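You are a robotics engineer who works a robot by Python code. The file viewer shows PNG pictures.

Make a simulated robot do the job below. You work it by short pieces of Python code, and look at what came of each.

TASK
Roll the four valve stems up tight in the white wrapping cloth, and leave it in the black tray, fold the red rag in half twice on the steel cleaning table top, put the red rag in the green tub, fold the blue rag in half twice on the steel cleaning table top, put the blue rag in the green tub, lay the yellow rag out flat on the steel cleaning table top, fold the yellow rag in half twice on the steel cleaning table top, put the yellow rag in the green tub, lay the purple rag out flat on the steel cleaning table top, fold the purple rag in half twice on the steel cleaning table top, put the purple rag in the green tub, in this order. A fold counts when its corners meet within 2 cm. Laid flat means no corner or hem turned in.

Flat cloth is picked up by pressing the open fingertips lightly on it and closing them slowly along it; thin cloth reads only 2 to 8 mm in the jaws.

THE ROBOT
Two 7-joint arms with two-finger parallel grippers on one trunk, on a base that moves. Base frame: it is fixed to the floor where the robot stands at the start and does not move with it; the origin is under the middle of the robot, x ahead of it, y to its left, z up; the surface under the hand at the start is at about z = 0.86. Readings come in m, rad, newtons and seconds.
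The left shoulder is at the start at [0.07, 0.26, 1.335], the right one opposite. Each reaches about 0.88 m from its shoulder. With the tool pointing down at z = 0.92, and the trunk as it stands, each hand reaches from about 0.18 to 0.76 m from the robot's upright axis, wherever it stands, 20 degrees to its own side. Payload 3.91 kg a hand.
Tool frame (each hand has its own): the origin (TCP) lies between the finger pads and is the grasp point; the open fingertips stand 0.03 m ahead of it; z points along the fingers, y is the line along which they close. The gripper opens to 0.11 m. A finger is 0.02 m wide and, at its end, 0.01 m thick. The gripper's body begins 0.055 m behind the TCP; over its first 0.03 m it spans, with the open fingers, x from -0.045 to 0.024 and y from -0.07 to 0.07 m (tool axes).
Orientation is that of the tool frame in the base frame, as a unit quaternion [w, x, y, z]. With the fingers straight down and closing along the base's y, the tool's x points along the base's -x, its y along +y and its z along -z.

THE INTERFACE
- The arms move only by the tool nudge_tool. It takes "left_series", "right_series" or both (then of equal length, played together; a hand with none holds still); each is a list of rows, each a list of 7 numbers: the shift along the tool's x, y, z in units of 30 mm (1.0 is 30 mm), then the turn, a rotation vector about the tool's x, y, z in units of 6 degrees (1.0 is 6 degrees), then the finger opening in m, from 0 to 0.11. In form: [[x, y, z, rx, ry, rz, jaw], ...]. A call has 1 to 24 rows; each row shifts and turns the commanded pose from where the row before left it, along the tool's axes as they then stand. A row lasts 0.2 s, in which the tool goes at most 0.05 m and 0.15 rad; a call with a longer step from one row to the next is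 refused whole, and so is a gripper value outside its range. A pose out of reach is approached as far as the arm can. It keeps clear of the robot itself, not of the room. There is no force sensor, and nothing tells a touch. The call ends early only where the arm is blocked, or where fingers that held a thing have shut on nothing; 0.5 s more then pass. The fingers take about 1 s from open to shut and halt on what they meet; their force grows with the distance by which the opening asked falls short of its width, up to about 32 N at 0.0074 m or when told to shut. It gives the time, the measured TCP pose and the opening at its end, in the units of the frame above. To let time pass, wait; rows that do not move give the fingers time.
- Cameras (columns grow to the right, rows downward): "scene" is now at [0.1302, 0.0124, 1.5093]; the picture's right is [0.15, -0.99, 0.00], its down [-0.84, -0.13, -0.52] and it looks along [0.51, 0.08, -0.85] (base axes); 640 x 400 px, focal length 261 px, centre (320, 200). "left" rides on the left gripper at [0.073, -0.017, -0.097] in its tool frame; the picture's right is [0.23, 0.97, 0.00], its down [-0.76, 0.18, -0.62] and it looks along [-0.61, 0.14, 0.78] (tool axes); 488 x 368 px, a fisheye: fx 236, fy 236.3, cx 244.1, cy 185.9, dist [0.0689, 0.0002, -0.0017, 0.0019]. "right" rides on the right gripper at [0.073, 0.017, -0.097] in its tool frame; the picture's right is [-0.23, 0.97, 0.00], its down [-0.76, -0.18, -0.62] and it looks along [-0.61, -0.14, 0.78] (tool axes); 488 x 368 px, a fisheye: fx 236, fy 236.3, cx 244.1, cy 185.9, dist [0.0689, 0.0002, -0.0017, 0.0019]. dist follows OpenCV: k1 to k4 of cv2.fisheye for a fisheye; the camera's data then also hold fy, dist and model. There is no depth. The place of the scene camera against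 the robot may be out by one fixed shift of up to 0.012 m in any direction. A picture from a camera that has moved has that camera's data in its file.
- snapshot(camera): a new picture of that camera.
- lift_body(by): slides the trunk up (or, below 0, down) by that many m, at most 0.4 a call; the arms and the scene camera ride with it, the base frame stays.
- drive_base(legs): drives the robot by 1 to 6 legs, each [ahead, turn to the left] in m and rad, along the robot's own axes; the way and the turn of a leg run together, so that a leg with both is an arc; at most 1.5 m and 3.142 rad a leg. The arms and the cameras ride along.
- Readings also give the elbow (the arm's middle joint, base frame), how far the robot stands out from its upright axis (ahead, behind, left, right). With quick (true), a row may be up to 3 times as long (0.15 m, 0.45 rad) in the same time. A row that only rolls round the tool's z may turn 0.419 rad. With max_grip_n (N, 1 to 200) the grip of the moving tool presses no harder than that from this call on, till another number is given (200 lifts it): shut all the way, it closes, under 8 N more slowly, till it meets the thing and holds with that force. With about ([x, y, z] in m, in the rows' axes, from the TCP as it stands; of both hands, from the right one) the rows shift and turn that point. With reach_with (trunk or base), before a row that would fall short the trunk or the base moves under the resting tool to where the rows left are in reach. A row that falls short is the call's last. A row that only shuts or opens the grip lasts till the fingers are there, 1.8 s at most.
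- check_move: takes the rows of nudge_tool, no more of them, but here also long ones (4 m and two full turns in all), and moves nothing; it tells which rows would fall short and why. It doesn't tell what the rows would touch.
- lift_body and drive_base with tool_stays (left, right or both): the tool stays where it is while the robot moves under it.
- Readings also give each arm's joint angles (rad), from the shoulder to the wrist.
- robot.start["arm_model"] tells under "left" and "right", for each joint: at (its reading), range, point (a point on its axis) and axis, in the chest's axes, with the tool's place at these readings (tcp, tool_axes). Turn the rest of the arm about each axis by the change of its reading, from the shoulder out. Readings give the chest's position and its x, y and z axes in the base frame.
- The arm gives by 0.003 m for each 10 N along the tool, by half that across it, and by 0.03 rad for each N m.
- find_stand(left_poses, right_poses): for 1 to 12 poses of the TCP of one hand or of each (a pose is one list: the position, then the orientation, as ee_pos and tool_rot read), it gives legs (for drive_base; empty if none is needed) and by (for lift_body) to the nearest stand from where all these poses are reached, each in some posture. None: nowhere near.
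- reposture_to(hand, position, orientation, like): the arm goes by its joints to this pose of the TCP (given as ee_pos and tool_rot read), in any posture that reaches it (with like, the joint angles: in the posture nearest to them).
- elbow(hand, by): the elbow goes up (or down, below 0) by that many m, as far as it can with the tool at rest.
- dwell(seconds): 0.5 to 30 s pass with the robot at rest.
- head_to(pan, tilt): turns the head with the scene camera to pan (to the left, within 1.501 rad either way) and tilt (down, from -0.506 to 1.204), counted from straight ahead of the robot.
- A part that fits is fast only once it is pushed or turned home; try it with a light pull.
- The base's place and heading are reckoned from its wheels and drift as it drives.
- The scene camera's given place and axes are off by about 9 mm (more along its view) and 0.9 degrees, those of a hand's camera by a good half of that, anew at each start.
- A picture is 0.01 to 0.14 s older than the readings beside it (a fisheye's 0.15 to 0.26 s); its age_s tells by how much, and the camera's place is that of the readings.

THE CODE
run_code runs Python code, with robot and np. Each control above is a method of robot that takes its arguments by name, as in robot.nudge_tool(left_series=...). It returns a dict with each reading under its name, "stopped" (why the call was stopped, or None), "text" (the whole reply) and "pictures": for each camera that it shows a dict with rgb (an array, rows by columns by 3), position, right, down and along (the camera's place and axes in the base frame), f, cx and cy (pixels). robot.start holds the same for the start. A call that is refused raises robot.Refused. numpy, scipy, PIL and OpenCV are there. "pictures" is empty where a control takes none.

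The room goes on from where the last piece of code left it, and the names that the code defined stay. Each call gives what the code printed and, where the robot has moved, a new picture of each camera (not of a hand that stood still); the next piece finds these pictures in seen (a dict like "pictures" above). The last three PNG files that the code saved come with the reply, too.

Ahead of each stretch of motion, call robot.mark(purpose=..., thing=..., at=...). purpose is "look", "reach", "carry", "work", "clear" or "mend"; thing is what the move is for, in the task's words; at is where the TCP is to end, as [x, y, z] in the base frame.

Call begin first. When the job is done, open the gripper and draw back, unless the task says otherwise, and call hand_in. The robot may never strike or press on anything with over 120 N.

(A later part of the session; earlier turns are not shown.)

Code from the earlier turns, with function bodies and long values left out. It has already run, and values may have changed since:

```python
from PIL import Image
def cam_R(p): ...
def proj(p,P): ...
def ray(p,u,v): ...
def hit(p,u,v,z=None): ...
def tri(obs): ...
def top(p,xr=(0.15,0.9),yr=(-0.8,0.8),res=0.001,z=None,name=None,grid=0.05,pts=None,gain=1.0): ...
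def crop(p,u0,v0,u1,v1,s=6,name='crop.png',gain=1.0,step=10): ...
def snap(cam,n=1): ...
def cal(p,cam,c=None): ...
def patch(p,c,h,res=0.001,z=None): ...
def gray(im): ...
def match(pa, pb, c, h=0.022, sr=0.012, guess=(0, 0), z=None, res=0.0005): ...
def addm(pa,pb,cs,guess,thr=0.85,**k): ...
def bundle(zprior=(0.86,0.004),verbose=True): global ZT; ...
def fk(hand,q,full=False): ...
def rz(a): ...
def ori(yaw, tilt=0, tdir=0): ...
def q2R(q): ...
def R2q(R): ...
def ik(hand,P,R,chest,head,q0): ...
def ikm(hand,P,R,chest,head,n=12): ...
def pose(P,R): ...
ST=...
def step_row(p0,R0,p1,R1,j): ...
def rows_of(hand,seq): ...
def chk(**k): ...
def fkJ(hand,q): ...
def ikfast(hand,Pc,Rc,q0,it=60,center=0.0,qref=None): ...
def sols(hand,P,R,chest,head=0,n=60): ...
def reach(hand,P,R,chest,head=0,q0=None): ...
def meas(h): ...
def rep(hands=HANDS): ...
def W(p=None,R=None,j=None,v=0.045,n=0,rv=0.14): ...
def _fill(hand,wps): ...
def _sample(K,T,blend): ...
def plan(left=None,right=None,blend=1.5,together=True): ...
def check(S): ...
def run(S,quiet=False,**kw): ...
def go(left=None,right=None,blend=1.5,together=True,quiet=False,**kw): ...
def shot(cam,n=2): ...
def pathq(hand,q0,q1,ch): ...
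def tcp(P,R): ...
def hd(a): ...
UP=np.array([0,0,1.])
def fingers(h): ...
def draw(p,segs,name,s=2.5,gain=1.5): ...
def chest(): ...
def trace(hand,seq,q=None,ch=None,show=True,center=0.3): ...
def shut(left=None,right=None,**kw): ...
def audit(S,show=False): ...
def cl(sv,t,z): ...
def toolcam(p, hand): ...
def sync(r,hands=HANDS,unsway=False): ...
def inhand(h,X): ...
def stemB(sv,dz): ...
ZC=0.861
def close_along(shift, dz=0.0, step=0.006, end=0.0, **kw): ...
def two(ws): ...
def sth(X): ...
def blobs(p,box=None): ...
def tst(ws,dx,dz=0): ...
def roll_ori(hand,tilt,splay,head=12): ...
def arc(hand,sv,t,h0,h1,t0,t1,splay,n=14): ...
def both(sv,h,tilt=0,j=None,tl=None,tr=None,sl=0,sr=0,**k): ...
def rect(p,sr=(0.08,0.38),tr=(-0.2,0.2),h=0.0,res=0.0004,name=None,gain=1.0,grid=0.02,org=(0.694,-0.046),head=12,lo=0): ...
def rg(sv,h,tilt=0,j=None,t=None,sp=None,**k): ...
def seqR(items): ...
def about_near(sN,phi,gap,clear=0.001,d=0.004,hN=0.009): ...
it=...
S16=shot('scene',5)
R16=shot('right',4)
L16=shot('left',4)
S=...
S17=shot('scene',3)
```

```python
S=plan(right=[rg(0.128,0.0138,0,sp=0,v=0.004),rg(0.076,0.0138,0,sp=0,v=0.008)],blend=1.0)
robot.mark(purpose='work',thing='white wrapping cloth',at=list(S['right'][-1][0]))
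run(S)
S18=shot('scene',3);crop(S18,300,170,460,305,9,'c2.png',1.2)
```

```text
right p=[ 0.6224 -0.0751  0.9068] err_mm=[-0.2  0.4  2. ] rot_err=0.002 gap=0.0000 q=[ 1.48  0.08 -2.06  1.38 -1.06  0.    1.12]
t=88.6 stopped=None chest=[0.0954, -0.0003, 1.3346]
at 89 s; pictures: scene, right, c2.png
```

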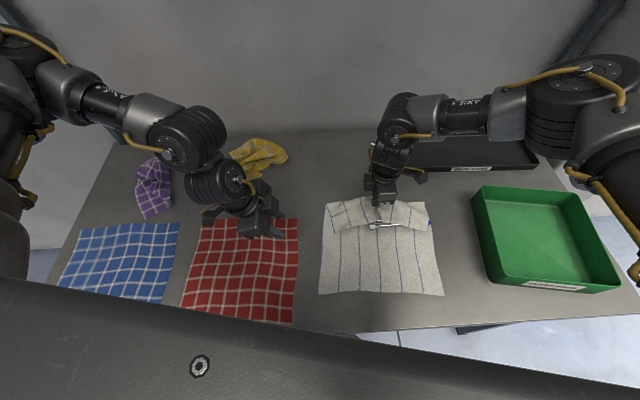

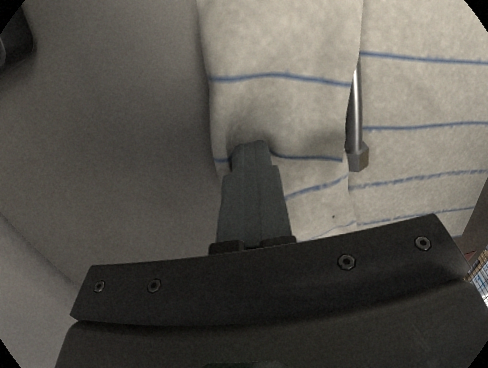

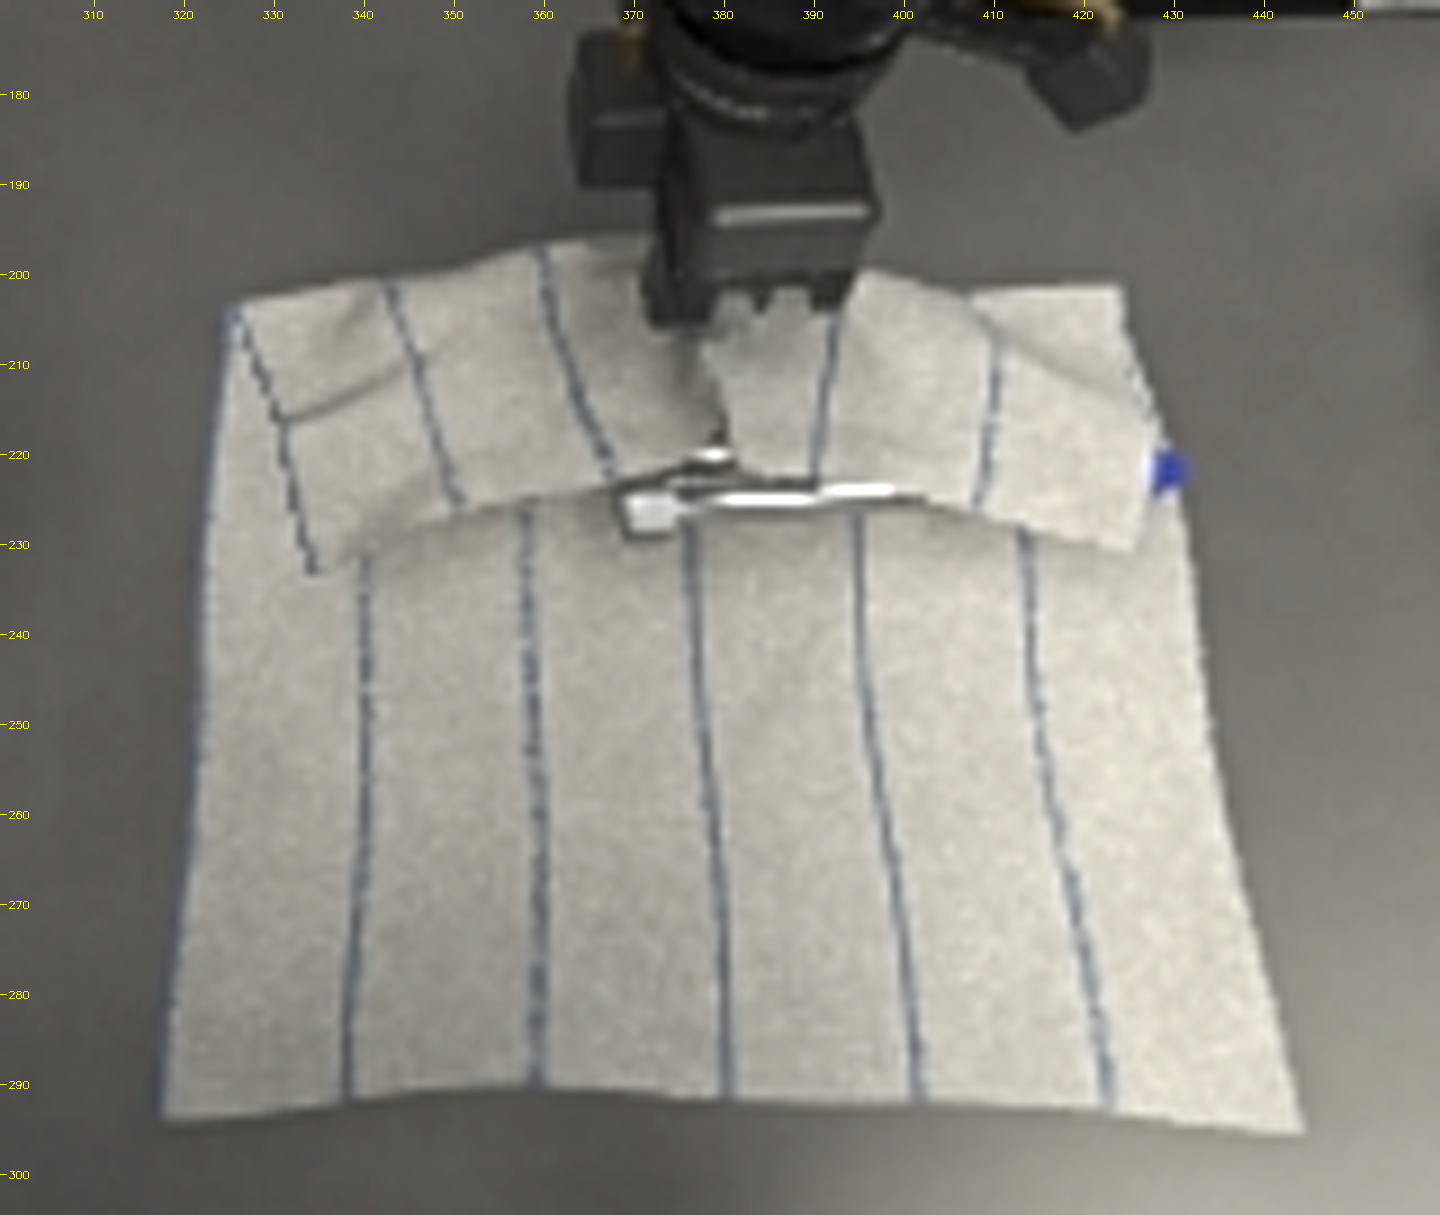

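```python
l1=W((0.52,0.09,0.975),roll_ori('left',0,15),0.034,v=0.035)
l2,r2=both(0.108,0.055,0,0.034,tl=0.042,tr=-0.056,sl=14,sr=14,v=0.03)
r1=rg(0.078,0.035,0,0.01,sp=3,v=0.015)
S=plan(left=[l1,l2],right=[r1,r2]);audit(S)
robot.mark(purpose='mend',thing='white wrapping cloth',at=list(r2['p']))
run(S)
S19=shot('scene',3);R19=shot('right',3);L19=shot('left',3)
Image.fromarray(np.vstack([rect(L19,(0.03,0.18),h=0.016,res=0.0003,gain=2.2,lo=40),rect(R19,(0.03,0.18),h=0.016,res=0.0003,gain=2.0,lo=50)])).save('c3.png')
```

```text
left rows 9 min elbow 1.59 max step 0.12 max err 0.0000 q2min 0.09 q5min -1.04
right rows 9 min elbow 1.38 max step 0.06 max err 0.0000 q2min 0.10 q5min -1.10
every row is in reach
left p=[ 0.5781 -0.0203  0.9455] err_mm=[-0.  -0.   0.4] rot_err=0.011 gap=0.0347 q=[ 1.47  0.09 -1.92  1.61 -0.97 -0.14  1.69]
right p=[ 0.6014 -0.1305  0.9448] err_mm=[-0.1 -0.2 -0.3] rot_err=0.002 gap=0.0330 q=[ 1.52  0.41 -2.    1.67 -0.92  0.04  1.04]
t=90.9 stopped=None chest=[0.0963, -0.0006, 1.3347]
at 91 s; pictures: scene, right, left, c3.png
```

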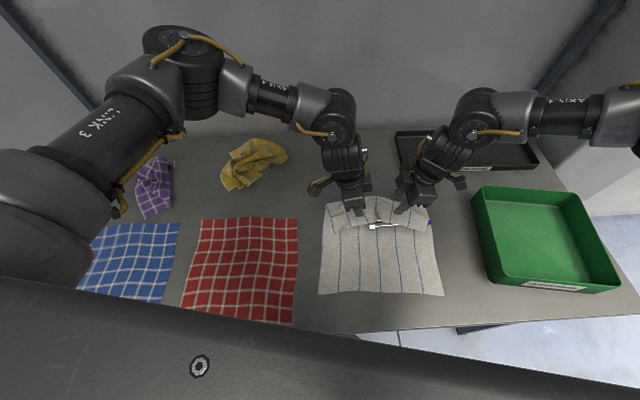

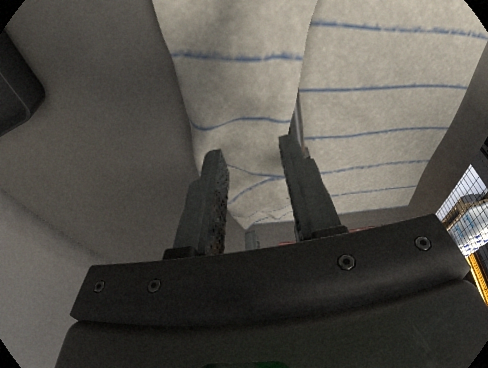

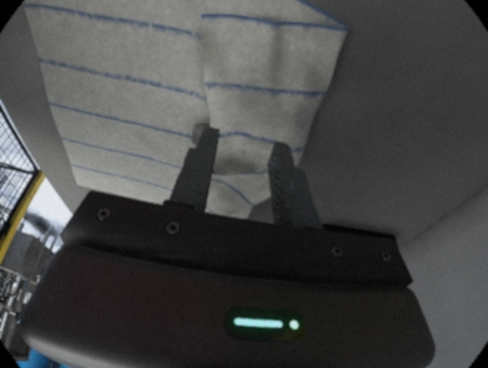

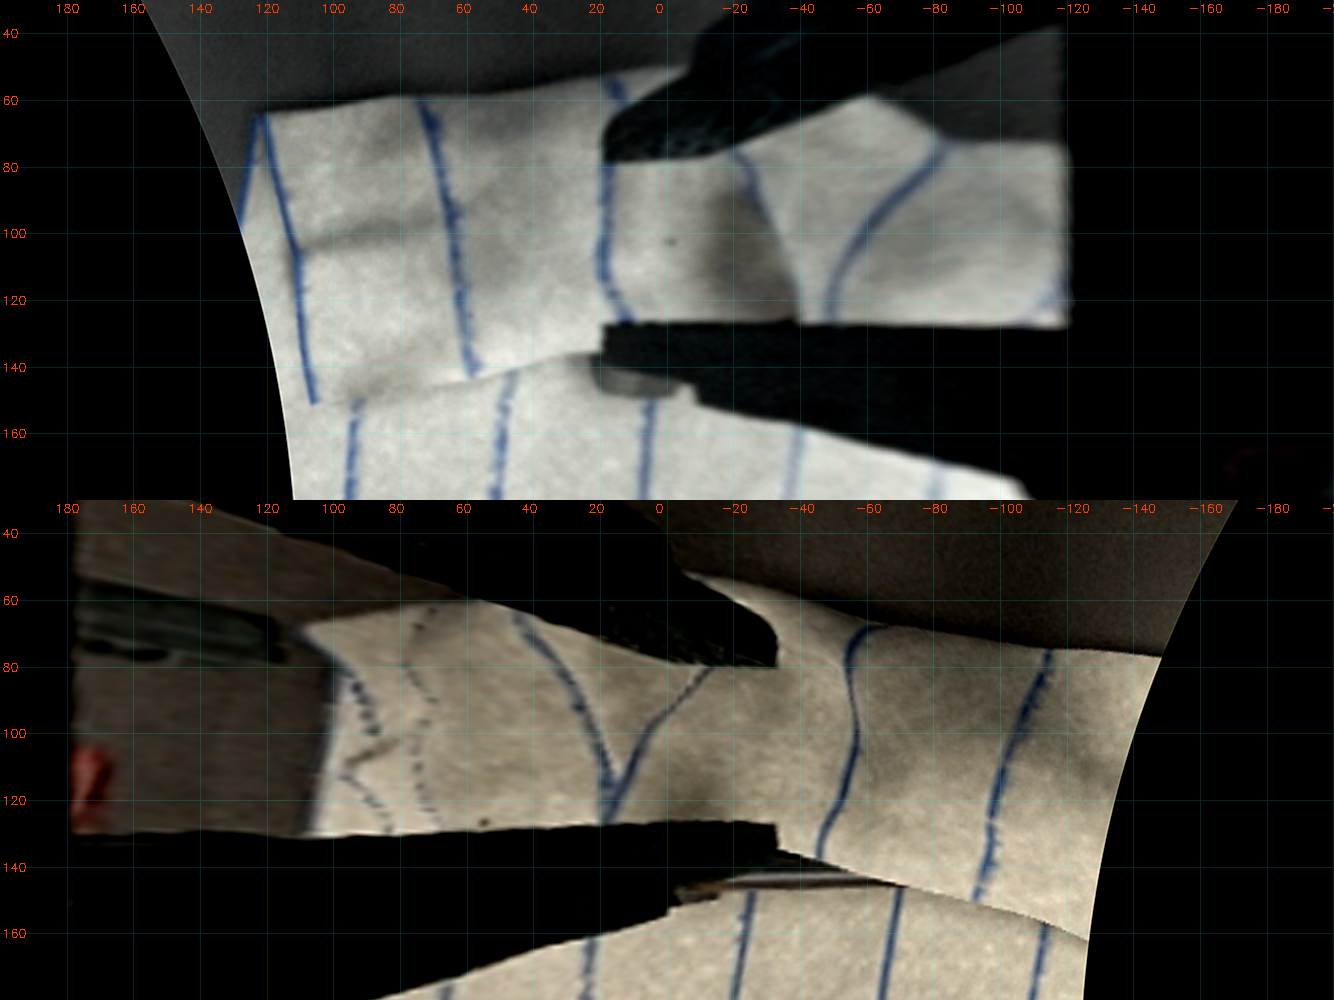

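```python
kw=dict(tl=0.038,tr=-0.05,sl=14,sr=14)
robot.mark(purpose='mend',thing='white wrapping cloth',at=list(both(0.107,0.0165,**kw)[1]['p']))
go(**two([both(0.107,0.028,0,0.031,v=0.015,**kw),both(0.107,0.0165,0,0.031,v=0.004,**kw)]),blend=1.0)
def zerr(h): return meas(h)[0][2]-ST['cmd'][h][0][2]
if max(zerr('left'),zerr('right'))<0.003:
    close_along({'left':np.zeros(3),'right':np.zeros(3)})
```

```text
left p=[ 0.5803 -0.0251  0.9091] err_mm=[ 0.4 -1.1  2.5] rot_err=0.017 gap=0.0309 q=[ 1.4   0.06 -1.96  1.52 -0.9  -0.16  1.62]
right p=[ 0.601  -0.1244  0.9076] err_mm=[-0.2 -0.1  1. ] rot_err=0.004 gap=0.0299 q=[ 1.45  0.37 -2.01  1.58 -0.88  0.01  0.99]
t=92.8 stopped=None chest=[0.0954, -0.0007, 1.3362]
left p=[ 0.5799 -0.0247  0.9079] err_mm=[-0.  -0.7  1.3] rot_err=0.008 gap=0.0017 q=[ 1.4   0.06 -1.96  1.52 -0.91 -0.17  1.63]
right p=[ 0.6012 -0.1245  0.9074] err_mm=[-0.  -0.2  0.8] rot_err=0.004 gap=0.0014 q=[ 1.45  0.37 -2.01  1.58 -0.88  0.01  0.99]
t=96.0 stopped=None chest=[0.0957, -0.0005, 1.3361]
at 96 s; pictures: scene, right, left
```

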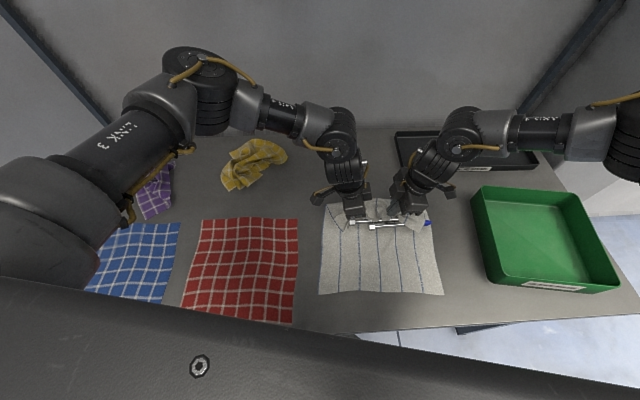

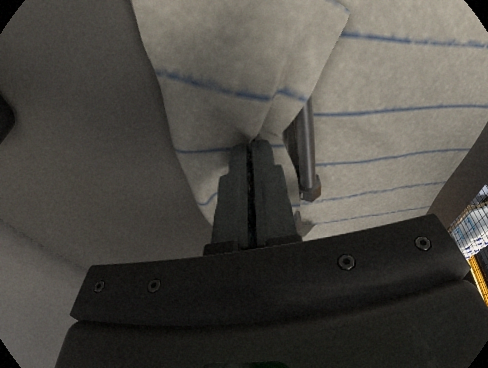

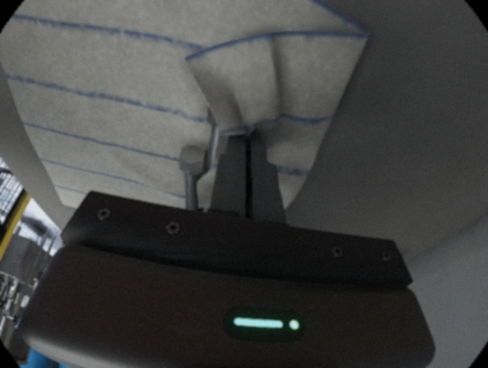

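```python
def kw2(u,sl=14): return dict(tl=0.038+0.022*u,tr=-0.05-0.004*u,sl=sl,sr=14)
S=plan(**two([both(0.095,0.045,0,v=0.018,**kw2(0.3)),both(0.065,0.058,-4,v=0.018,**kw2(0.7)),both(0.035,0.035,-8,v=0.018,**kw2(1)),both(0.018,0.010,-10,v=0.012,**kw2(1))]));audit(S)
robot.mark(purpose='mend',thing='white wrapping cloth',at=list(S['right'][-1][0]))
run(S)
S20=shot('scene',3);crop(S20,300,160,460,300,9,'c2.png',1.2)
```

```text
left rows 11 min elbow 0.95 max step 0.10 max err 0.0000 q2min 0.02 q5min -1.04
right rows 11 min elbow 0.77 max step 0.14 max err 0.0000 q2min 0.02 q5min -1.03
every row is in reach
left p=[0.6678 0.0163 0.9004] err_mm=[ 0.4 -0.8  0.7] rot_err=0.014 gap=0.0014 q=[ 1.4   0.02 -1.99  1.   -0.92  0.31  1.3 ]
right p=[ 0.6937 -0.1089  0.8999] err_mm=[-0.4 -0.3  0.2] rot_err=0.009 gap=0.0014 q=[ 1.43  0.03 -2.18  0.79 -0.98  0.6   0.72]
t=98.7 stopped=None chest=[0.096, -0.0005, 1.3353]
at 99 s; pictures: scene, right, left, c2.png
```

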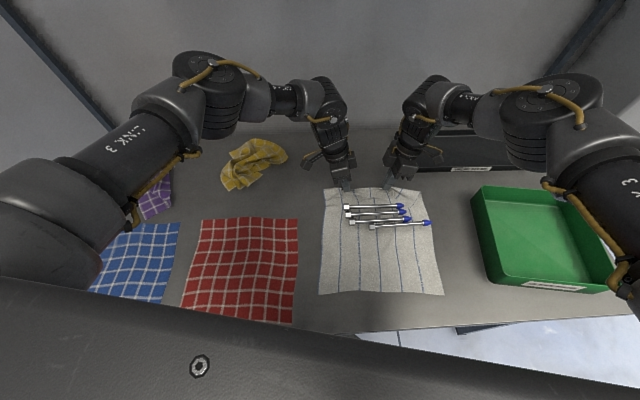

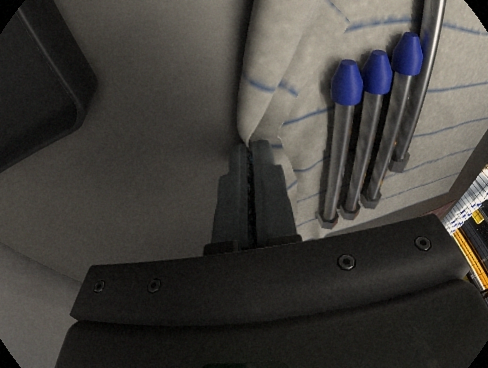

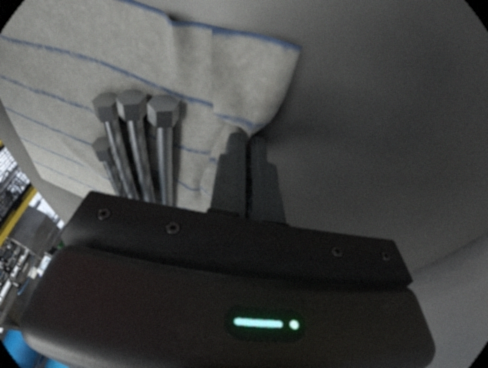

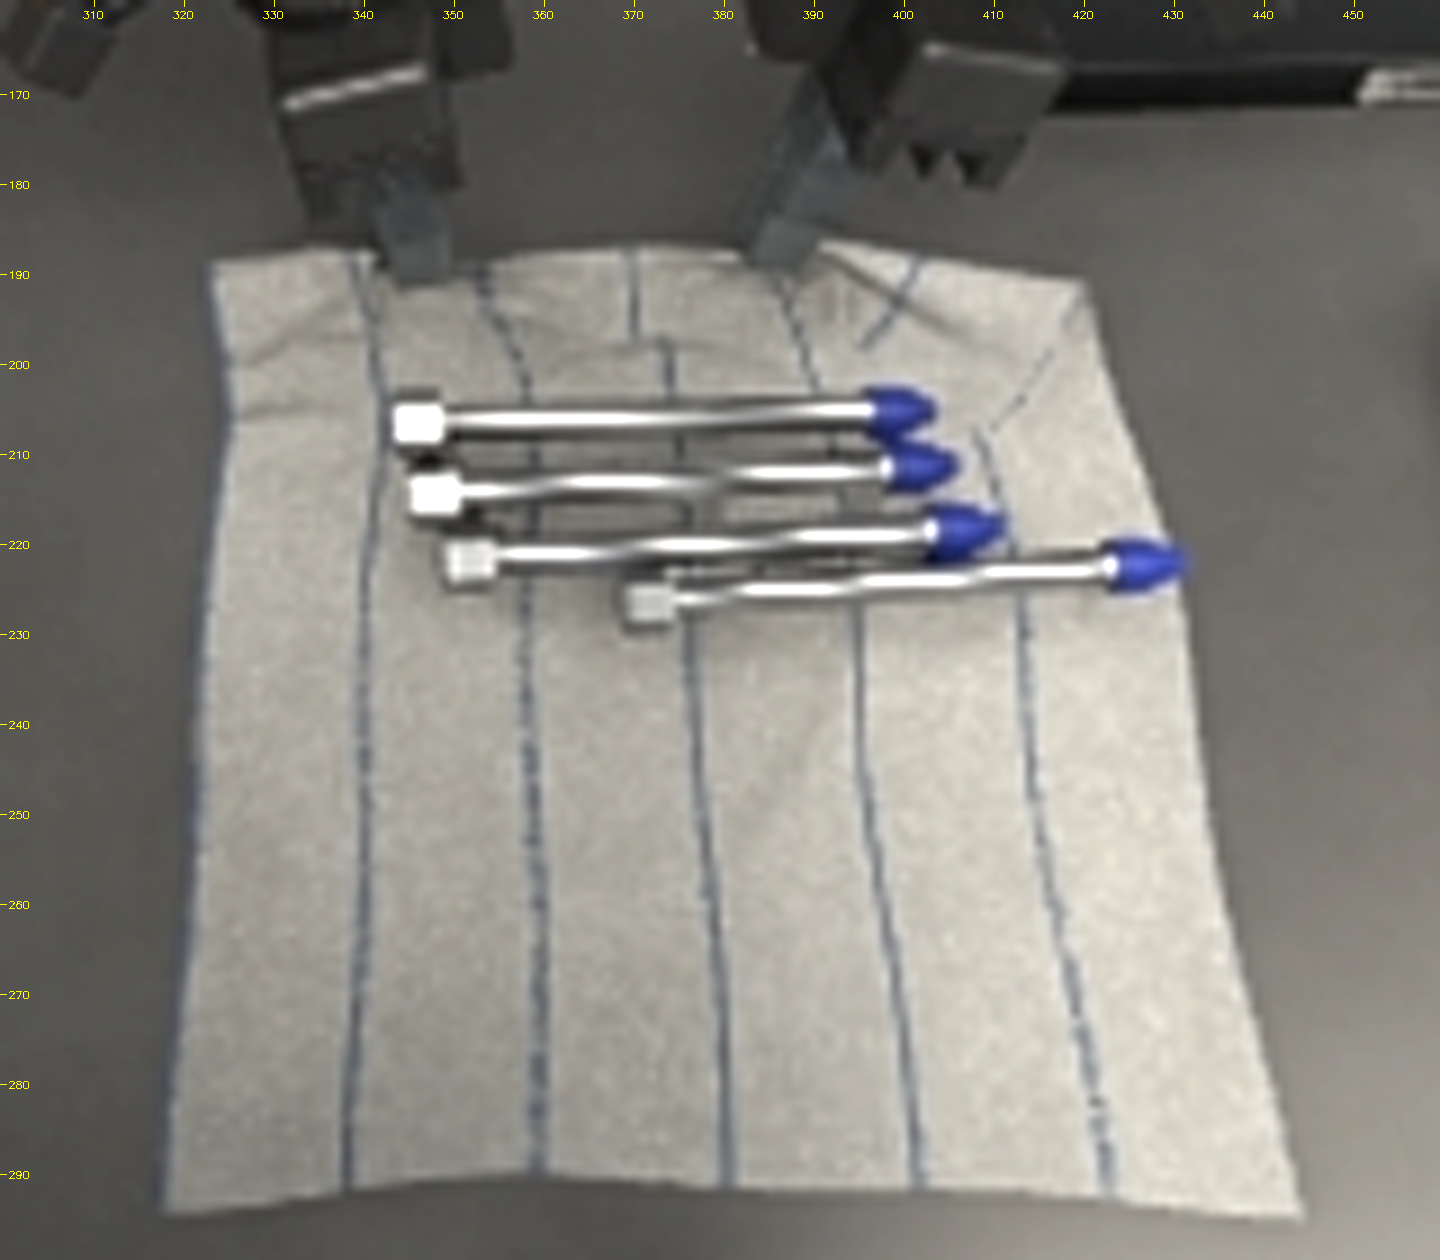

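```python
R20=shot('right',3);L20=shot('left',3);S20=shot('scene',5)
Image.fromarray(np.vstack([rect(S20,(0.0,0.18),(-0.19,0.15),h=0.009,res=0.00025,gain=1.3,lo=20,grid=0.01),rect(R20,(0.0,0.18),(-0.19,0.15),h=0.009,res=0.00025,gain=1.7,lo=20,grid=0.01)])).save('c3.png')
rect(L20,(0.0,0.18),(-0.19,0.15),h=0.009,res=0.00025,gain=1.9,lo=20,grid=0.01,name='c1.png')
```

```text
at 99 s; pictures: c3.png, c1.png
```

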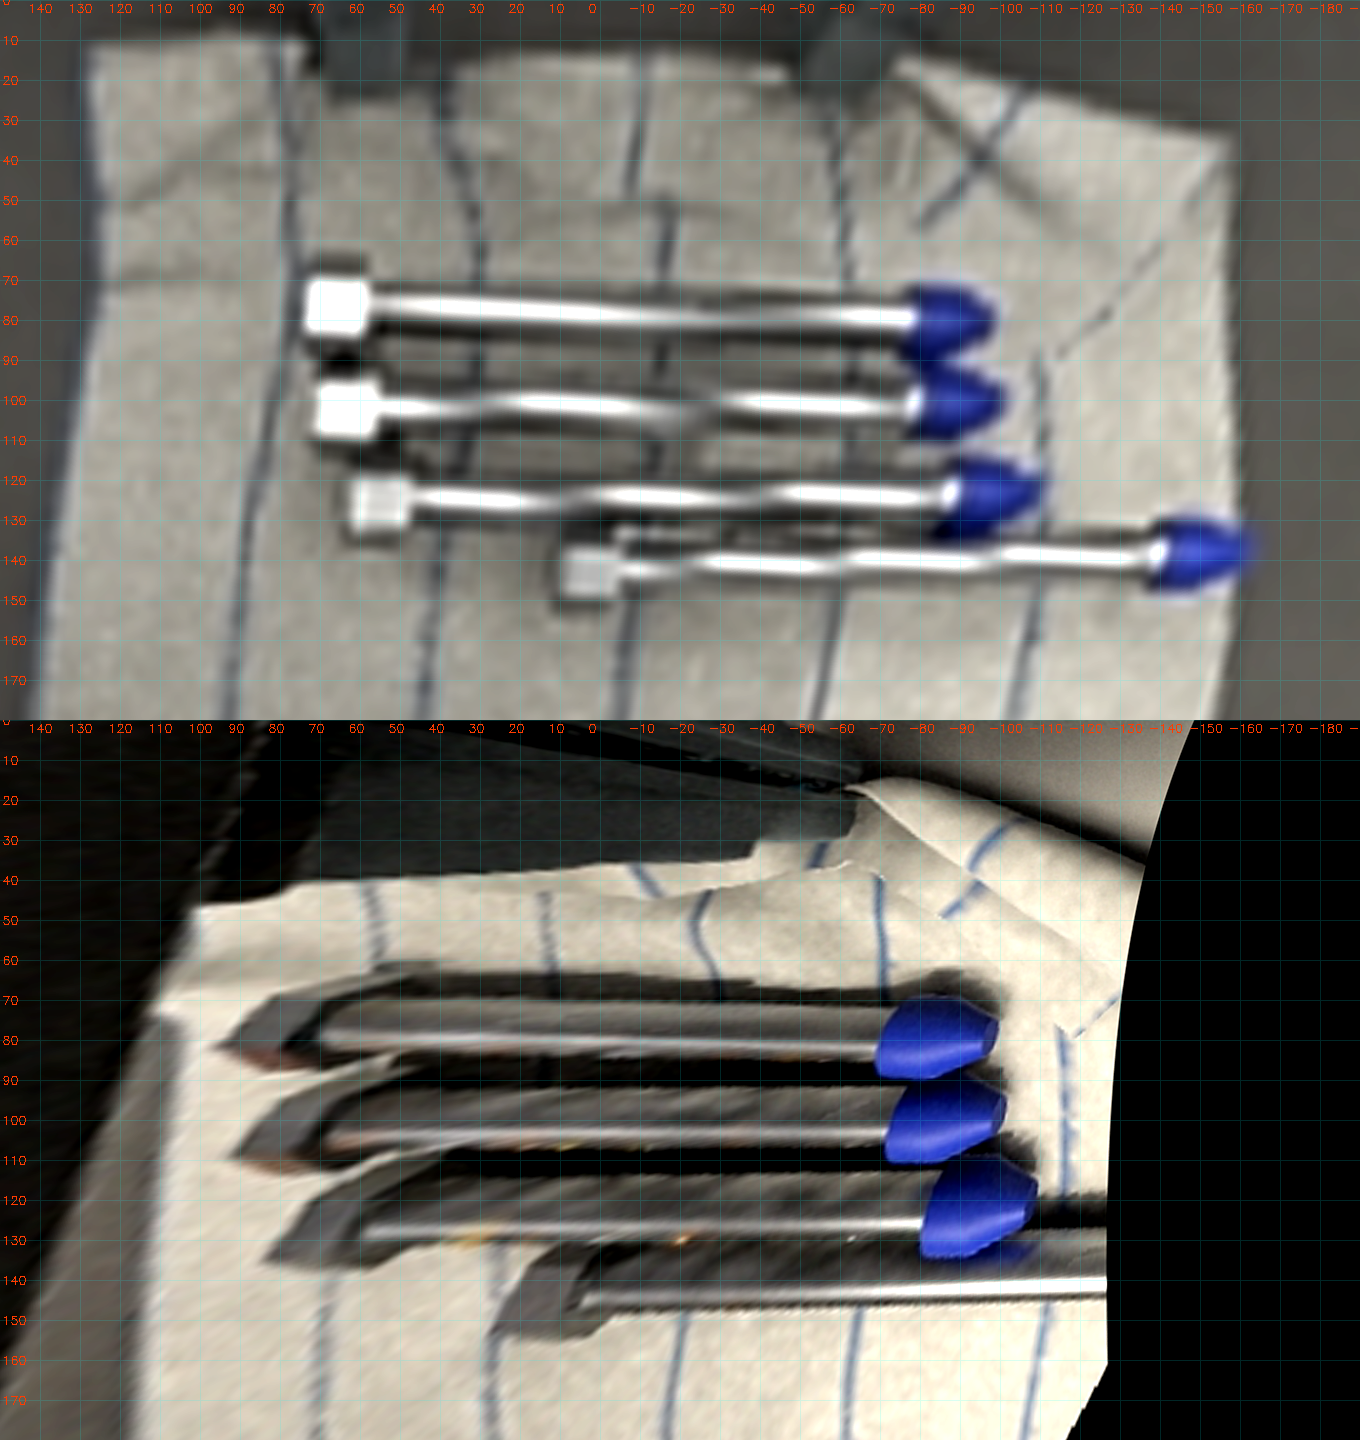

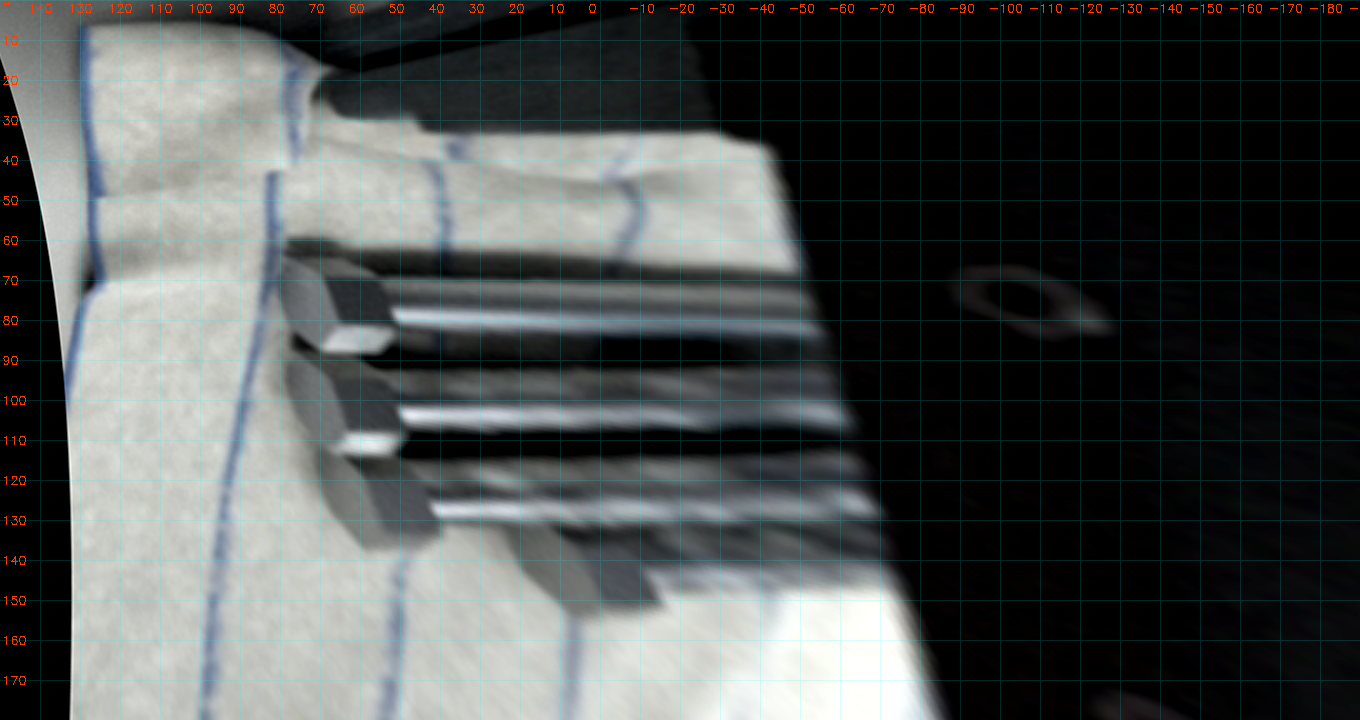

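```python
robot.mark(purpose='mend',thing='valve stem',at=list(tcp(cl(0.138,-0.123,ZC+0.004),ori(102))))
RN=ori(103.5)
w1=rg(0.018,0.012,-10,0.016,t=-0.054,sp=14,n=2);w2=rg(0.03,0.05,-5,0.026,t=-0.065,sp=10,v=0.02)
w3=W(tcp(cl(0.138,-0.123,ZC+0.045),RN),RN,0.026,v=0.035)
S=plan(right=[w1,w2,w3],blend=1.0);audit(S);run(S)
R21=shot('right',3)
rect(R21,(0.0,0.18),(-0.19,0.0),h=0.0095,res=0.0002,gain=1.5,lo=20,grid=0.01,name='c1.png')
```

```text
right rows 9 min elbow 0.78 max step 0.19 max err 0.0000 q2min 0.02 q5min -1.09
every row is in reach
right p=[ 0.5849 -0.1958  0.936 ] err_mm=[ 0.3 -0.8  0. ] rot_err=0.003 gap=0.0255 q=[ 1.58  0.41 -2.1   1.77 -1.06 -0.09  1.1 ]
t=101.2 stopped=None chest=[0.0965, -0.0007, 1.3329]
at 101 s; pictures: scene, right, c1.png
```

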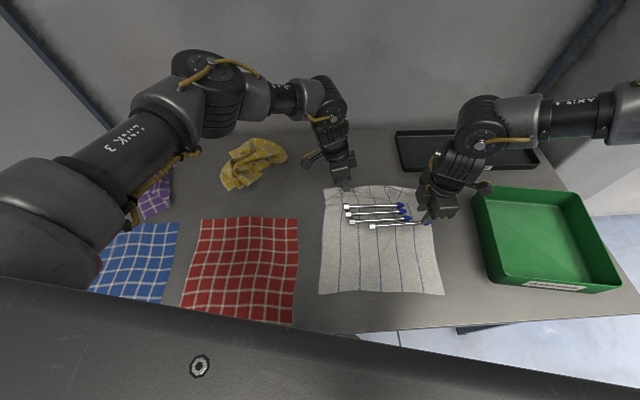

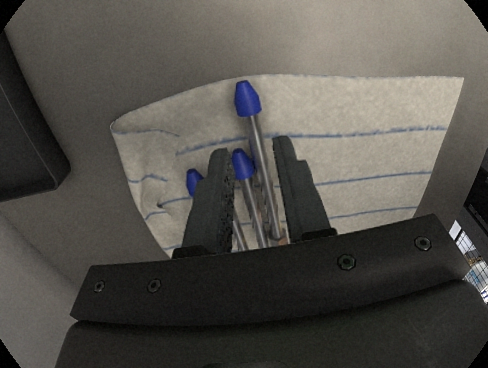

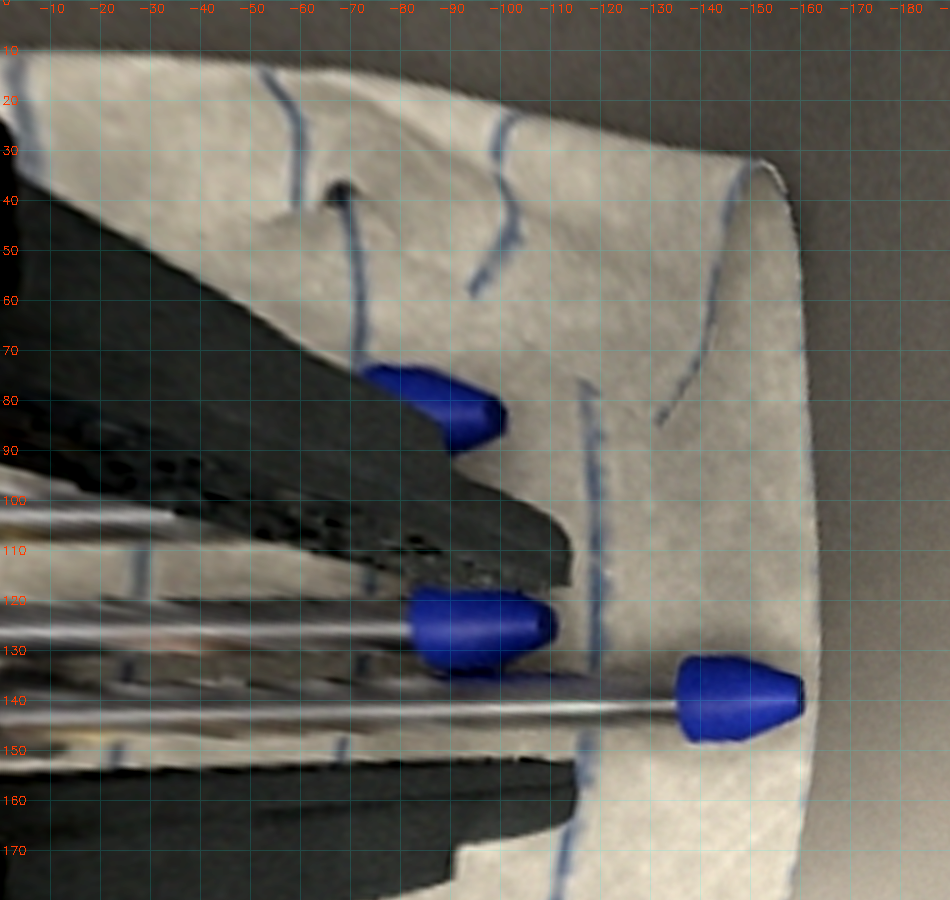

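```python
RN=ori(103.3)
robot.mark(purpose='mend',thing='valve stem',at=list(tcp(cl(0.140,-0.1235,ZC+0.003),RN)))
go(right=[W(tcp(cl(0.140,-0.1235,ZC+0.025),RN),RN,0.022,v=0.015),W(tcp(cl(0.140,-0.1235,ZC+0.003),RN),v=0.011)],blend=1.0)
shut(right=0.0)
RN2=ori(106.2,2.3,106.2)
PN2=tcp(cl(0.0927,-0.0635,ZC+0.003+0.0154),RN2)
S=plan(right=[W(tcp(cl(0.144,-0.1235,ZC+0.018),RN),v=0.01),W(tcp(cl(0.135,-0.105,ZC+0.04),RN),v=0.018),W(PN2+0.015*UP,RN2,v=0.02)]);audit(S)
robot.mark(purpose='mend',thing='valve stem',at=list(PN2))
run(S)
R22=shot('right',3);L22=shot('left',3);S22=shot('scene',3)
a=rect(R22,(0.05,0.15),(-0.14,0.11),h=0.0095,res=0.0002,gain=1.5,lo=20,grid=0.01);b=rect(L22,(0.05,0.15),(-0.14,0.11),h=0.044,res=0.0002,gain=1.9,lo=20,grid=0.01);c_=rect(S22,(0.05,0.15),(-0.14,0.11),h=0.044,res=0.0002,gain=1.2,lo=20,grid=0.01)
Image.fromarray(np.vstack([a,b,c_])).save('c1.png')
```

```text
right p=[ 0.5828 -0.196   0.894 ] err_mm=[ 0.1 -0.1  0. ] rot_err=0.005 gap=0.0224 q=[ 1.49  0.39 -2.12  1.69 -1.01 -0.14  1.04]
t=102.7 stopped=None chest=[0.0963, -0.0006, 1.3329]
right p=[ 0.5829 -0.196   0.8933] err_mm=[ 0.2 -0.1 -0.7] rot_err=0.005 gap=0.0112 q=[ 1.49  0.39 -2.13  1.68 -1.   -0.14  1.04]
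t=103.5 stopped=None chest=[0.0964, -0.0006, 1.3354]
right rows 8 min elbow 1.53 max step 0.07 max err 0.0000 q2min 0.26 q5min -1.09
every row is in reach
right p=[ 0.6172 -0.1292  0.9247] err_mm=[ 0.3 -0.7  0.3] rot_err=0.002 gap=0.0109 q=[ 1.54  0.24 -2.08  1.55 -1.02  0.    1.02]
t=105.6 stopped=None chest=[0.0966, -0.0006, 1.3335]
at 106 s; pictures: scene, right, c1.png
```

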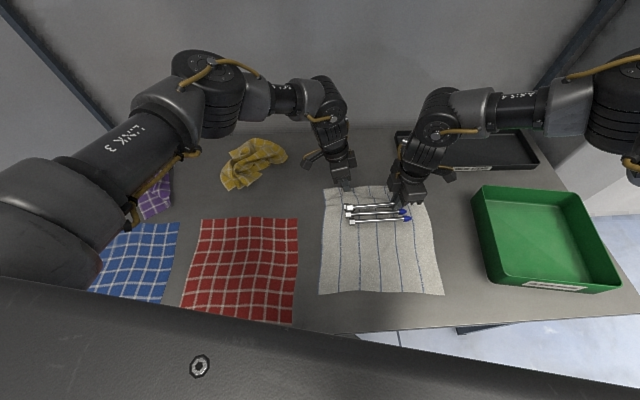

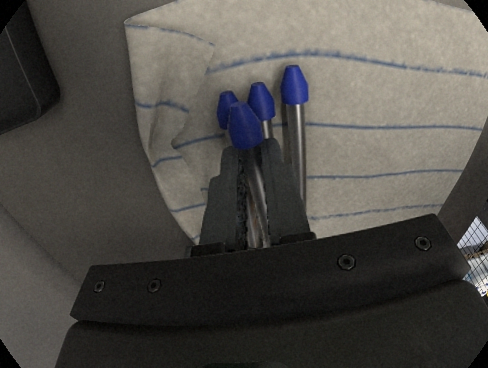

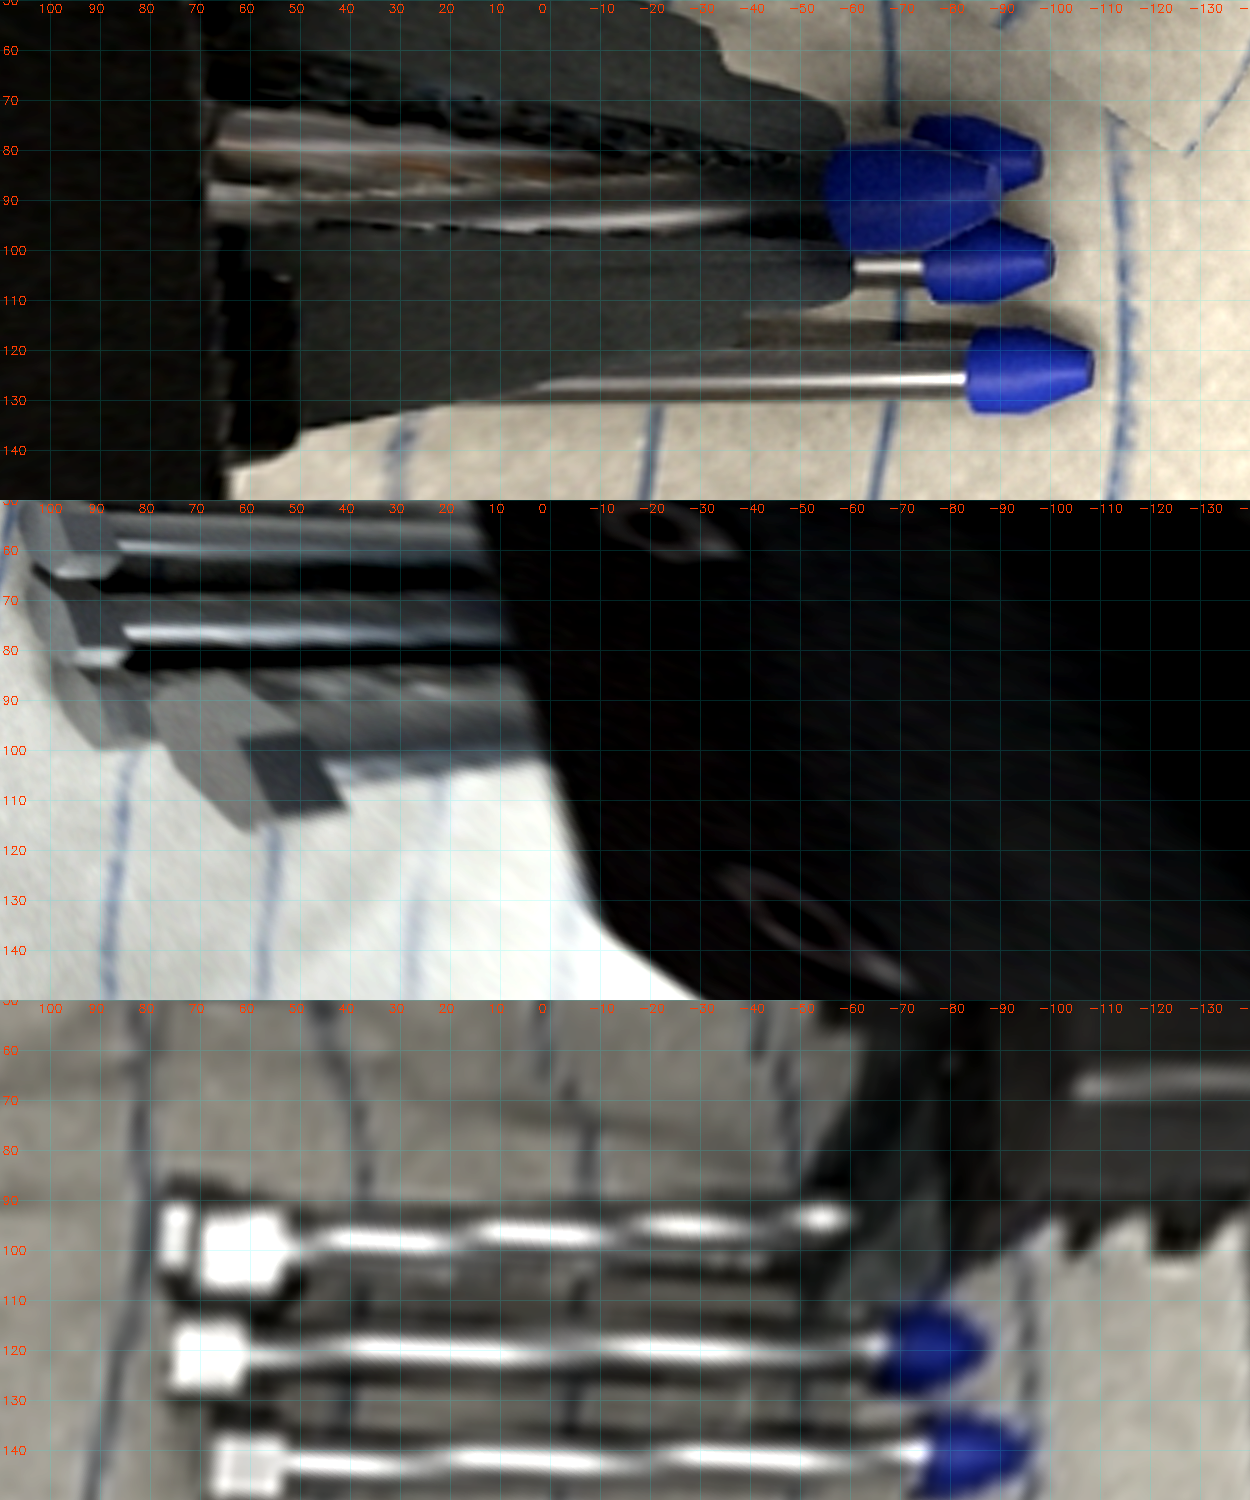

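```python
rep()
print(PN2,RN2, sth(PN2))
print(ST['jaw'])
```

```text
left p=[0.6683 0.0164 0.9   ] err_mm=[ 0.9 -0.7  0.3] rot_err=0.013 gap=0.0014 q=[ 1.4   0.02 -1.99  1.01 -0.92  0.31  1.3 ]
right p=[ 0.6172 -0.1292  0.9247] err_mm=[ 0.3 -0.7  0.3] rot_err=0.002 gap=0.0109 q=[ 1.54  0.24 -2.08  1.55 -1.02  0.    1.02]
t=105.6 stopped=None chest=[0.0966, -0.0006, 1.3335]
[ 0.617 -0.129  0.909] [[ 0.279 -0.96  -0.011]
 [-0.96  -0.279  0.039]
 [-0.04  -0.    -0.999]] [ 0.093 -0.065  0.048]
{'left': 0.0, 'right': 0.0}
at 106 s; pictures: none, as the robot has not moved
```

```python
ps=shot('scene',4);pr=shot('right',4);pl=shot('left',4)
rect(ps,sr=(-0.08,0.40),tr=(-0.25,0.25),h=0.008,res=0.0006,name='a.png')
Image.fromarray(pr['rgb']).resize((976,736),Image.BICUBIC).save('b.png')
Image.fromarray(pl['rgb']).resize((976,736),Image.BICUBIC).save('c.png')
```

```text
at 106 s; pictures: a.png, b.png, c.png
```

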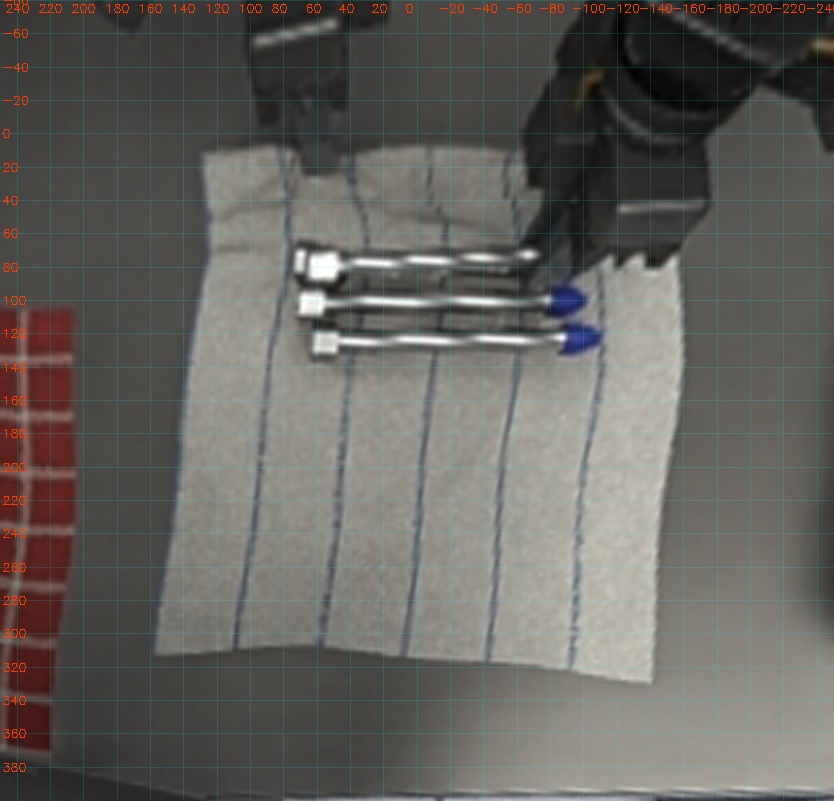

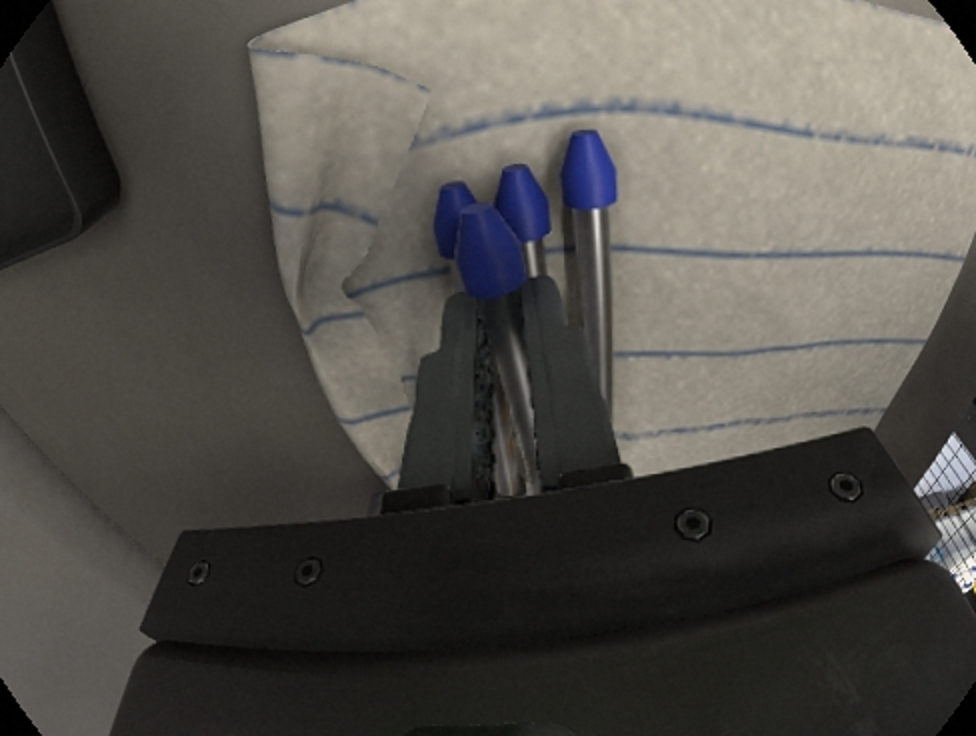

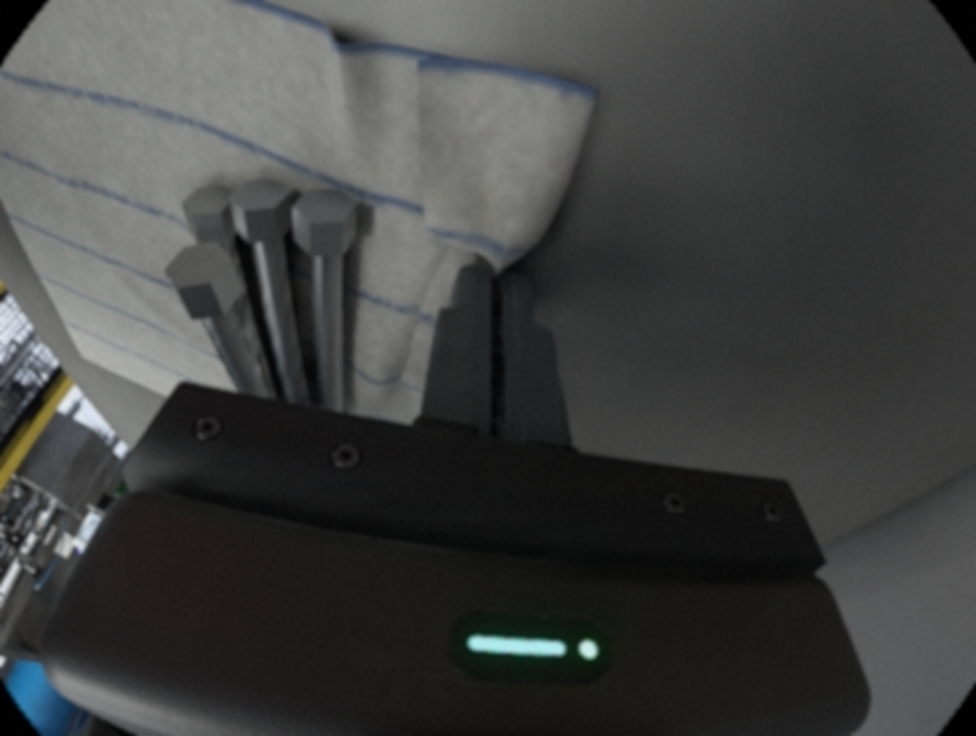

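```python
robot.mark(purpose='mend',thing='valve stem back on the heap',at=[float(x) for x in PN2])
go(right=[W(PN2+UP*0.0007,RN2,0.0,v=0.006)])
pr=shot('right',3);pl=shot('left',3)
crop(pl,40,50,280,230,4,'a.png',gain=1.4,step=20)
crop(pr,150,40,390,260,4,'b.png',gain=1.2,step=20)
```

```text
right p=[ 0.6168 -0.1291  0.9098] err_mm=[-0.1 -0.6 -0.3] rot_err=0.002 gap=0.0109 q=[ 1.51  0.24 -2.09  1.52 -1.   -0.01  1.01]
t=106.8 stopped=None chest=[0.0965, -0.0006, 1.3335]
at 107 s; pictures: scene, right, a.png, b.png
```

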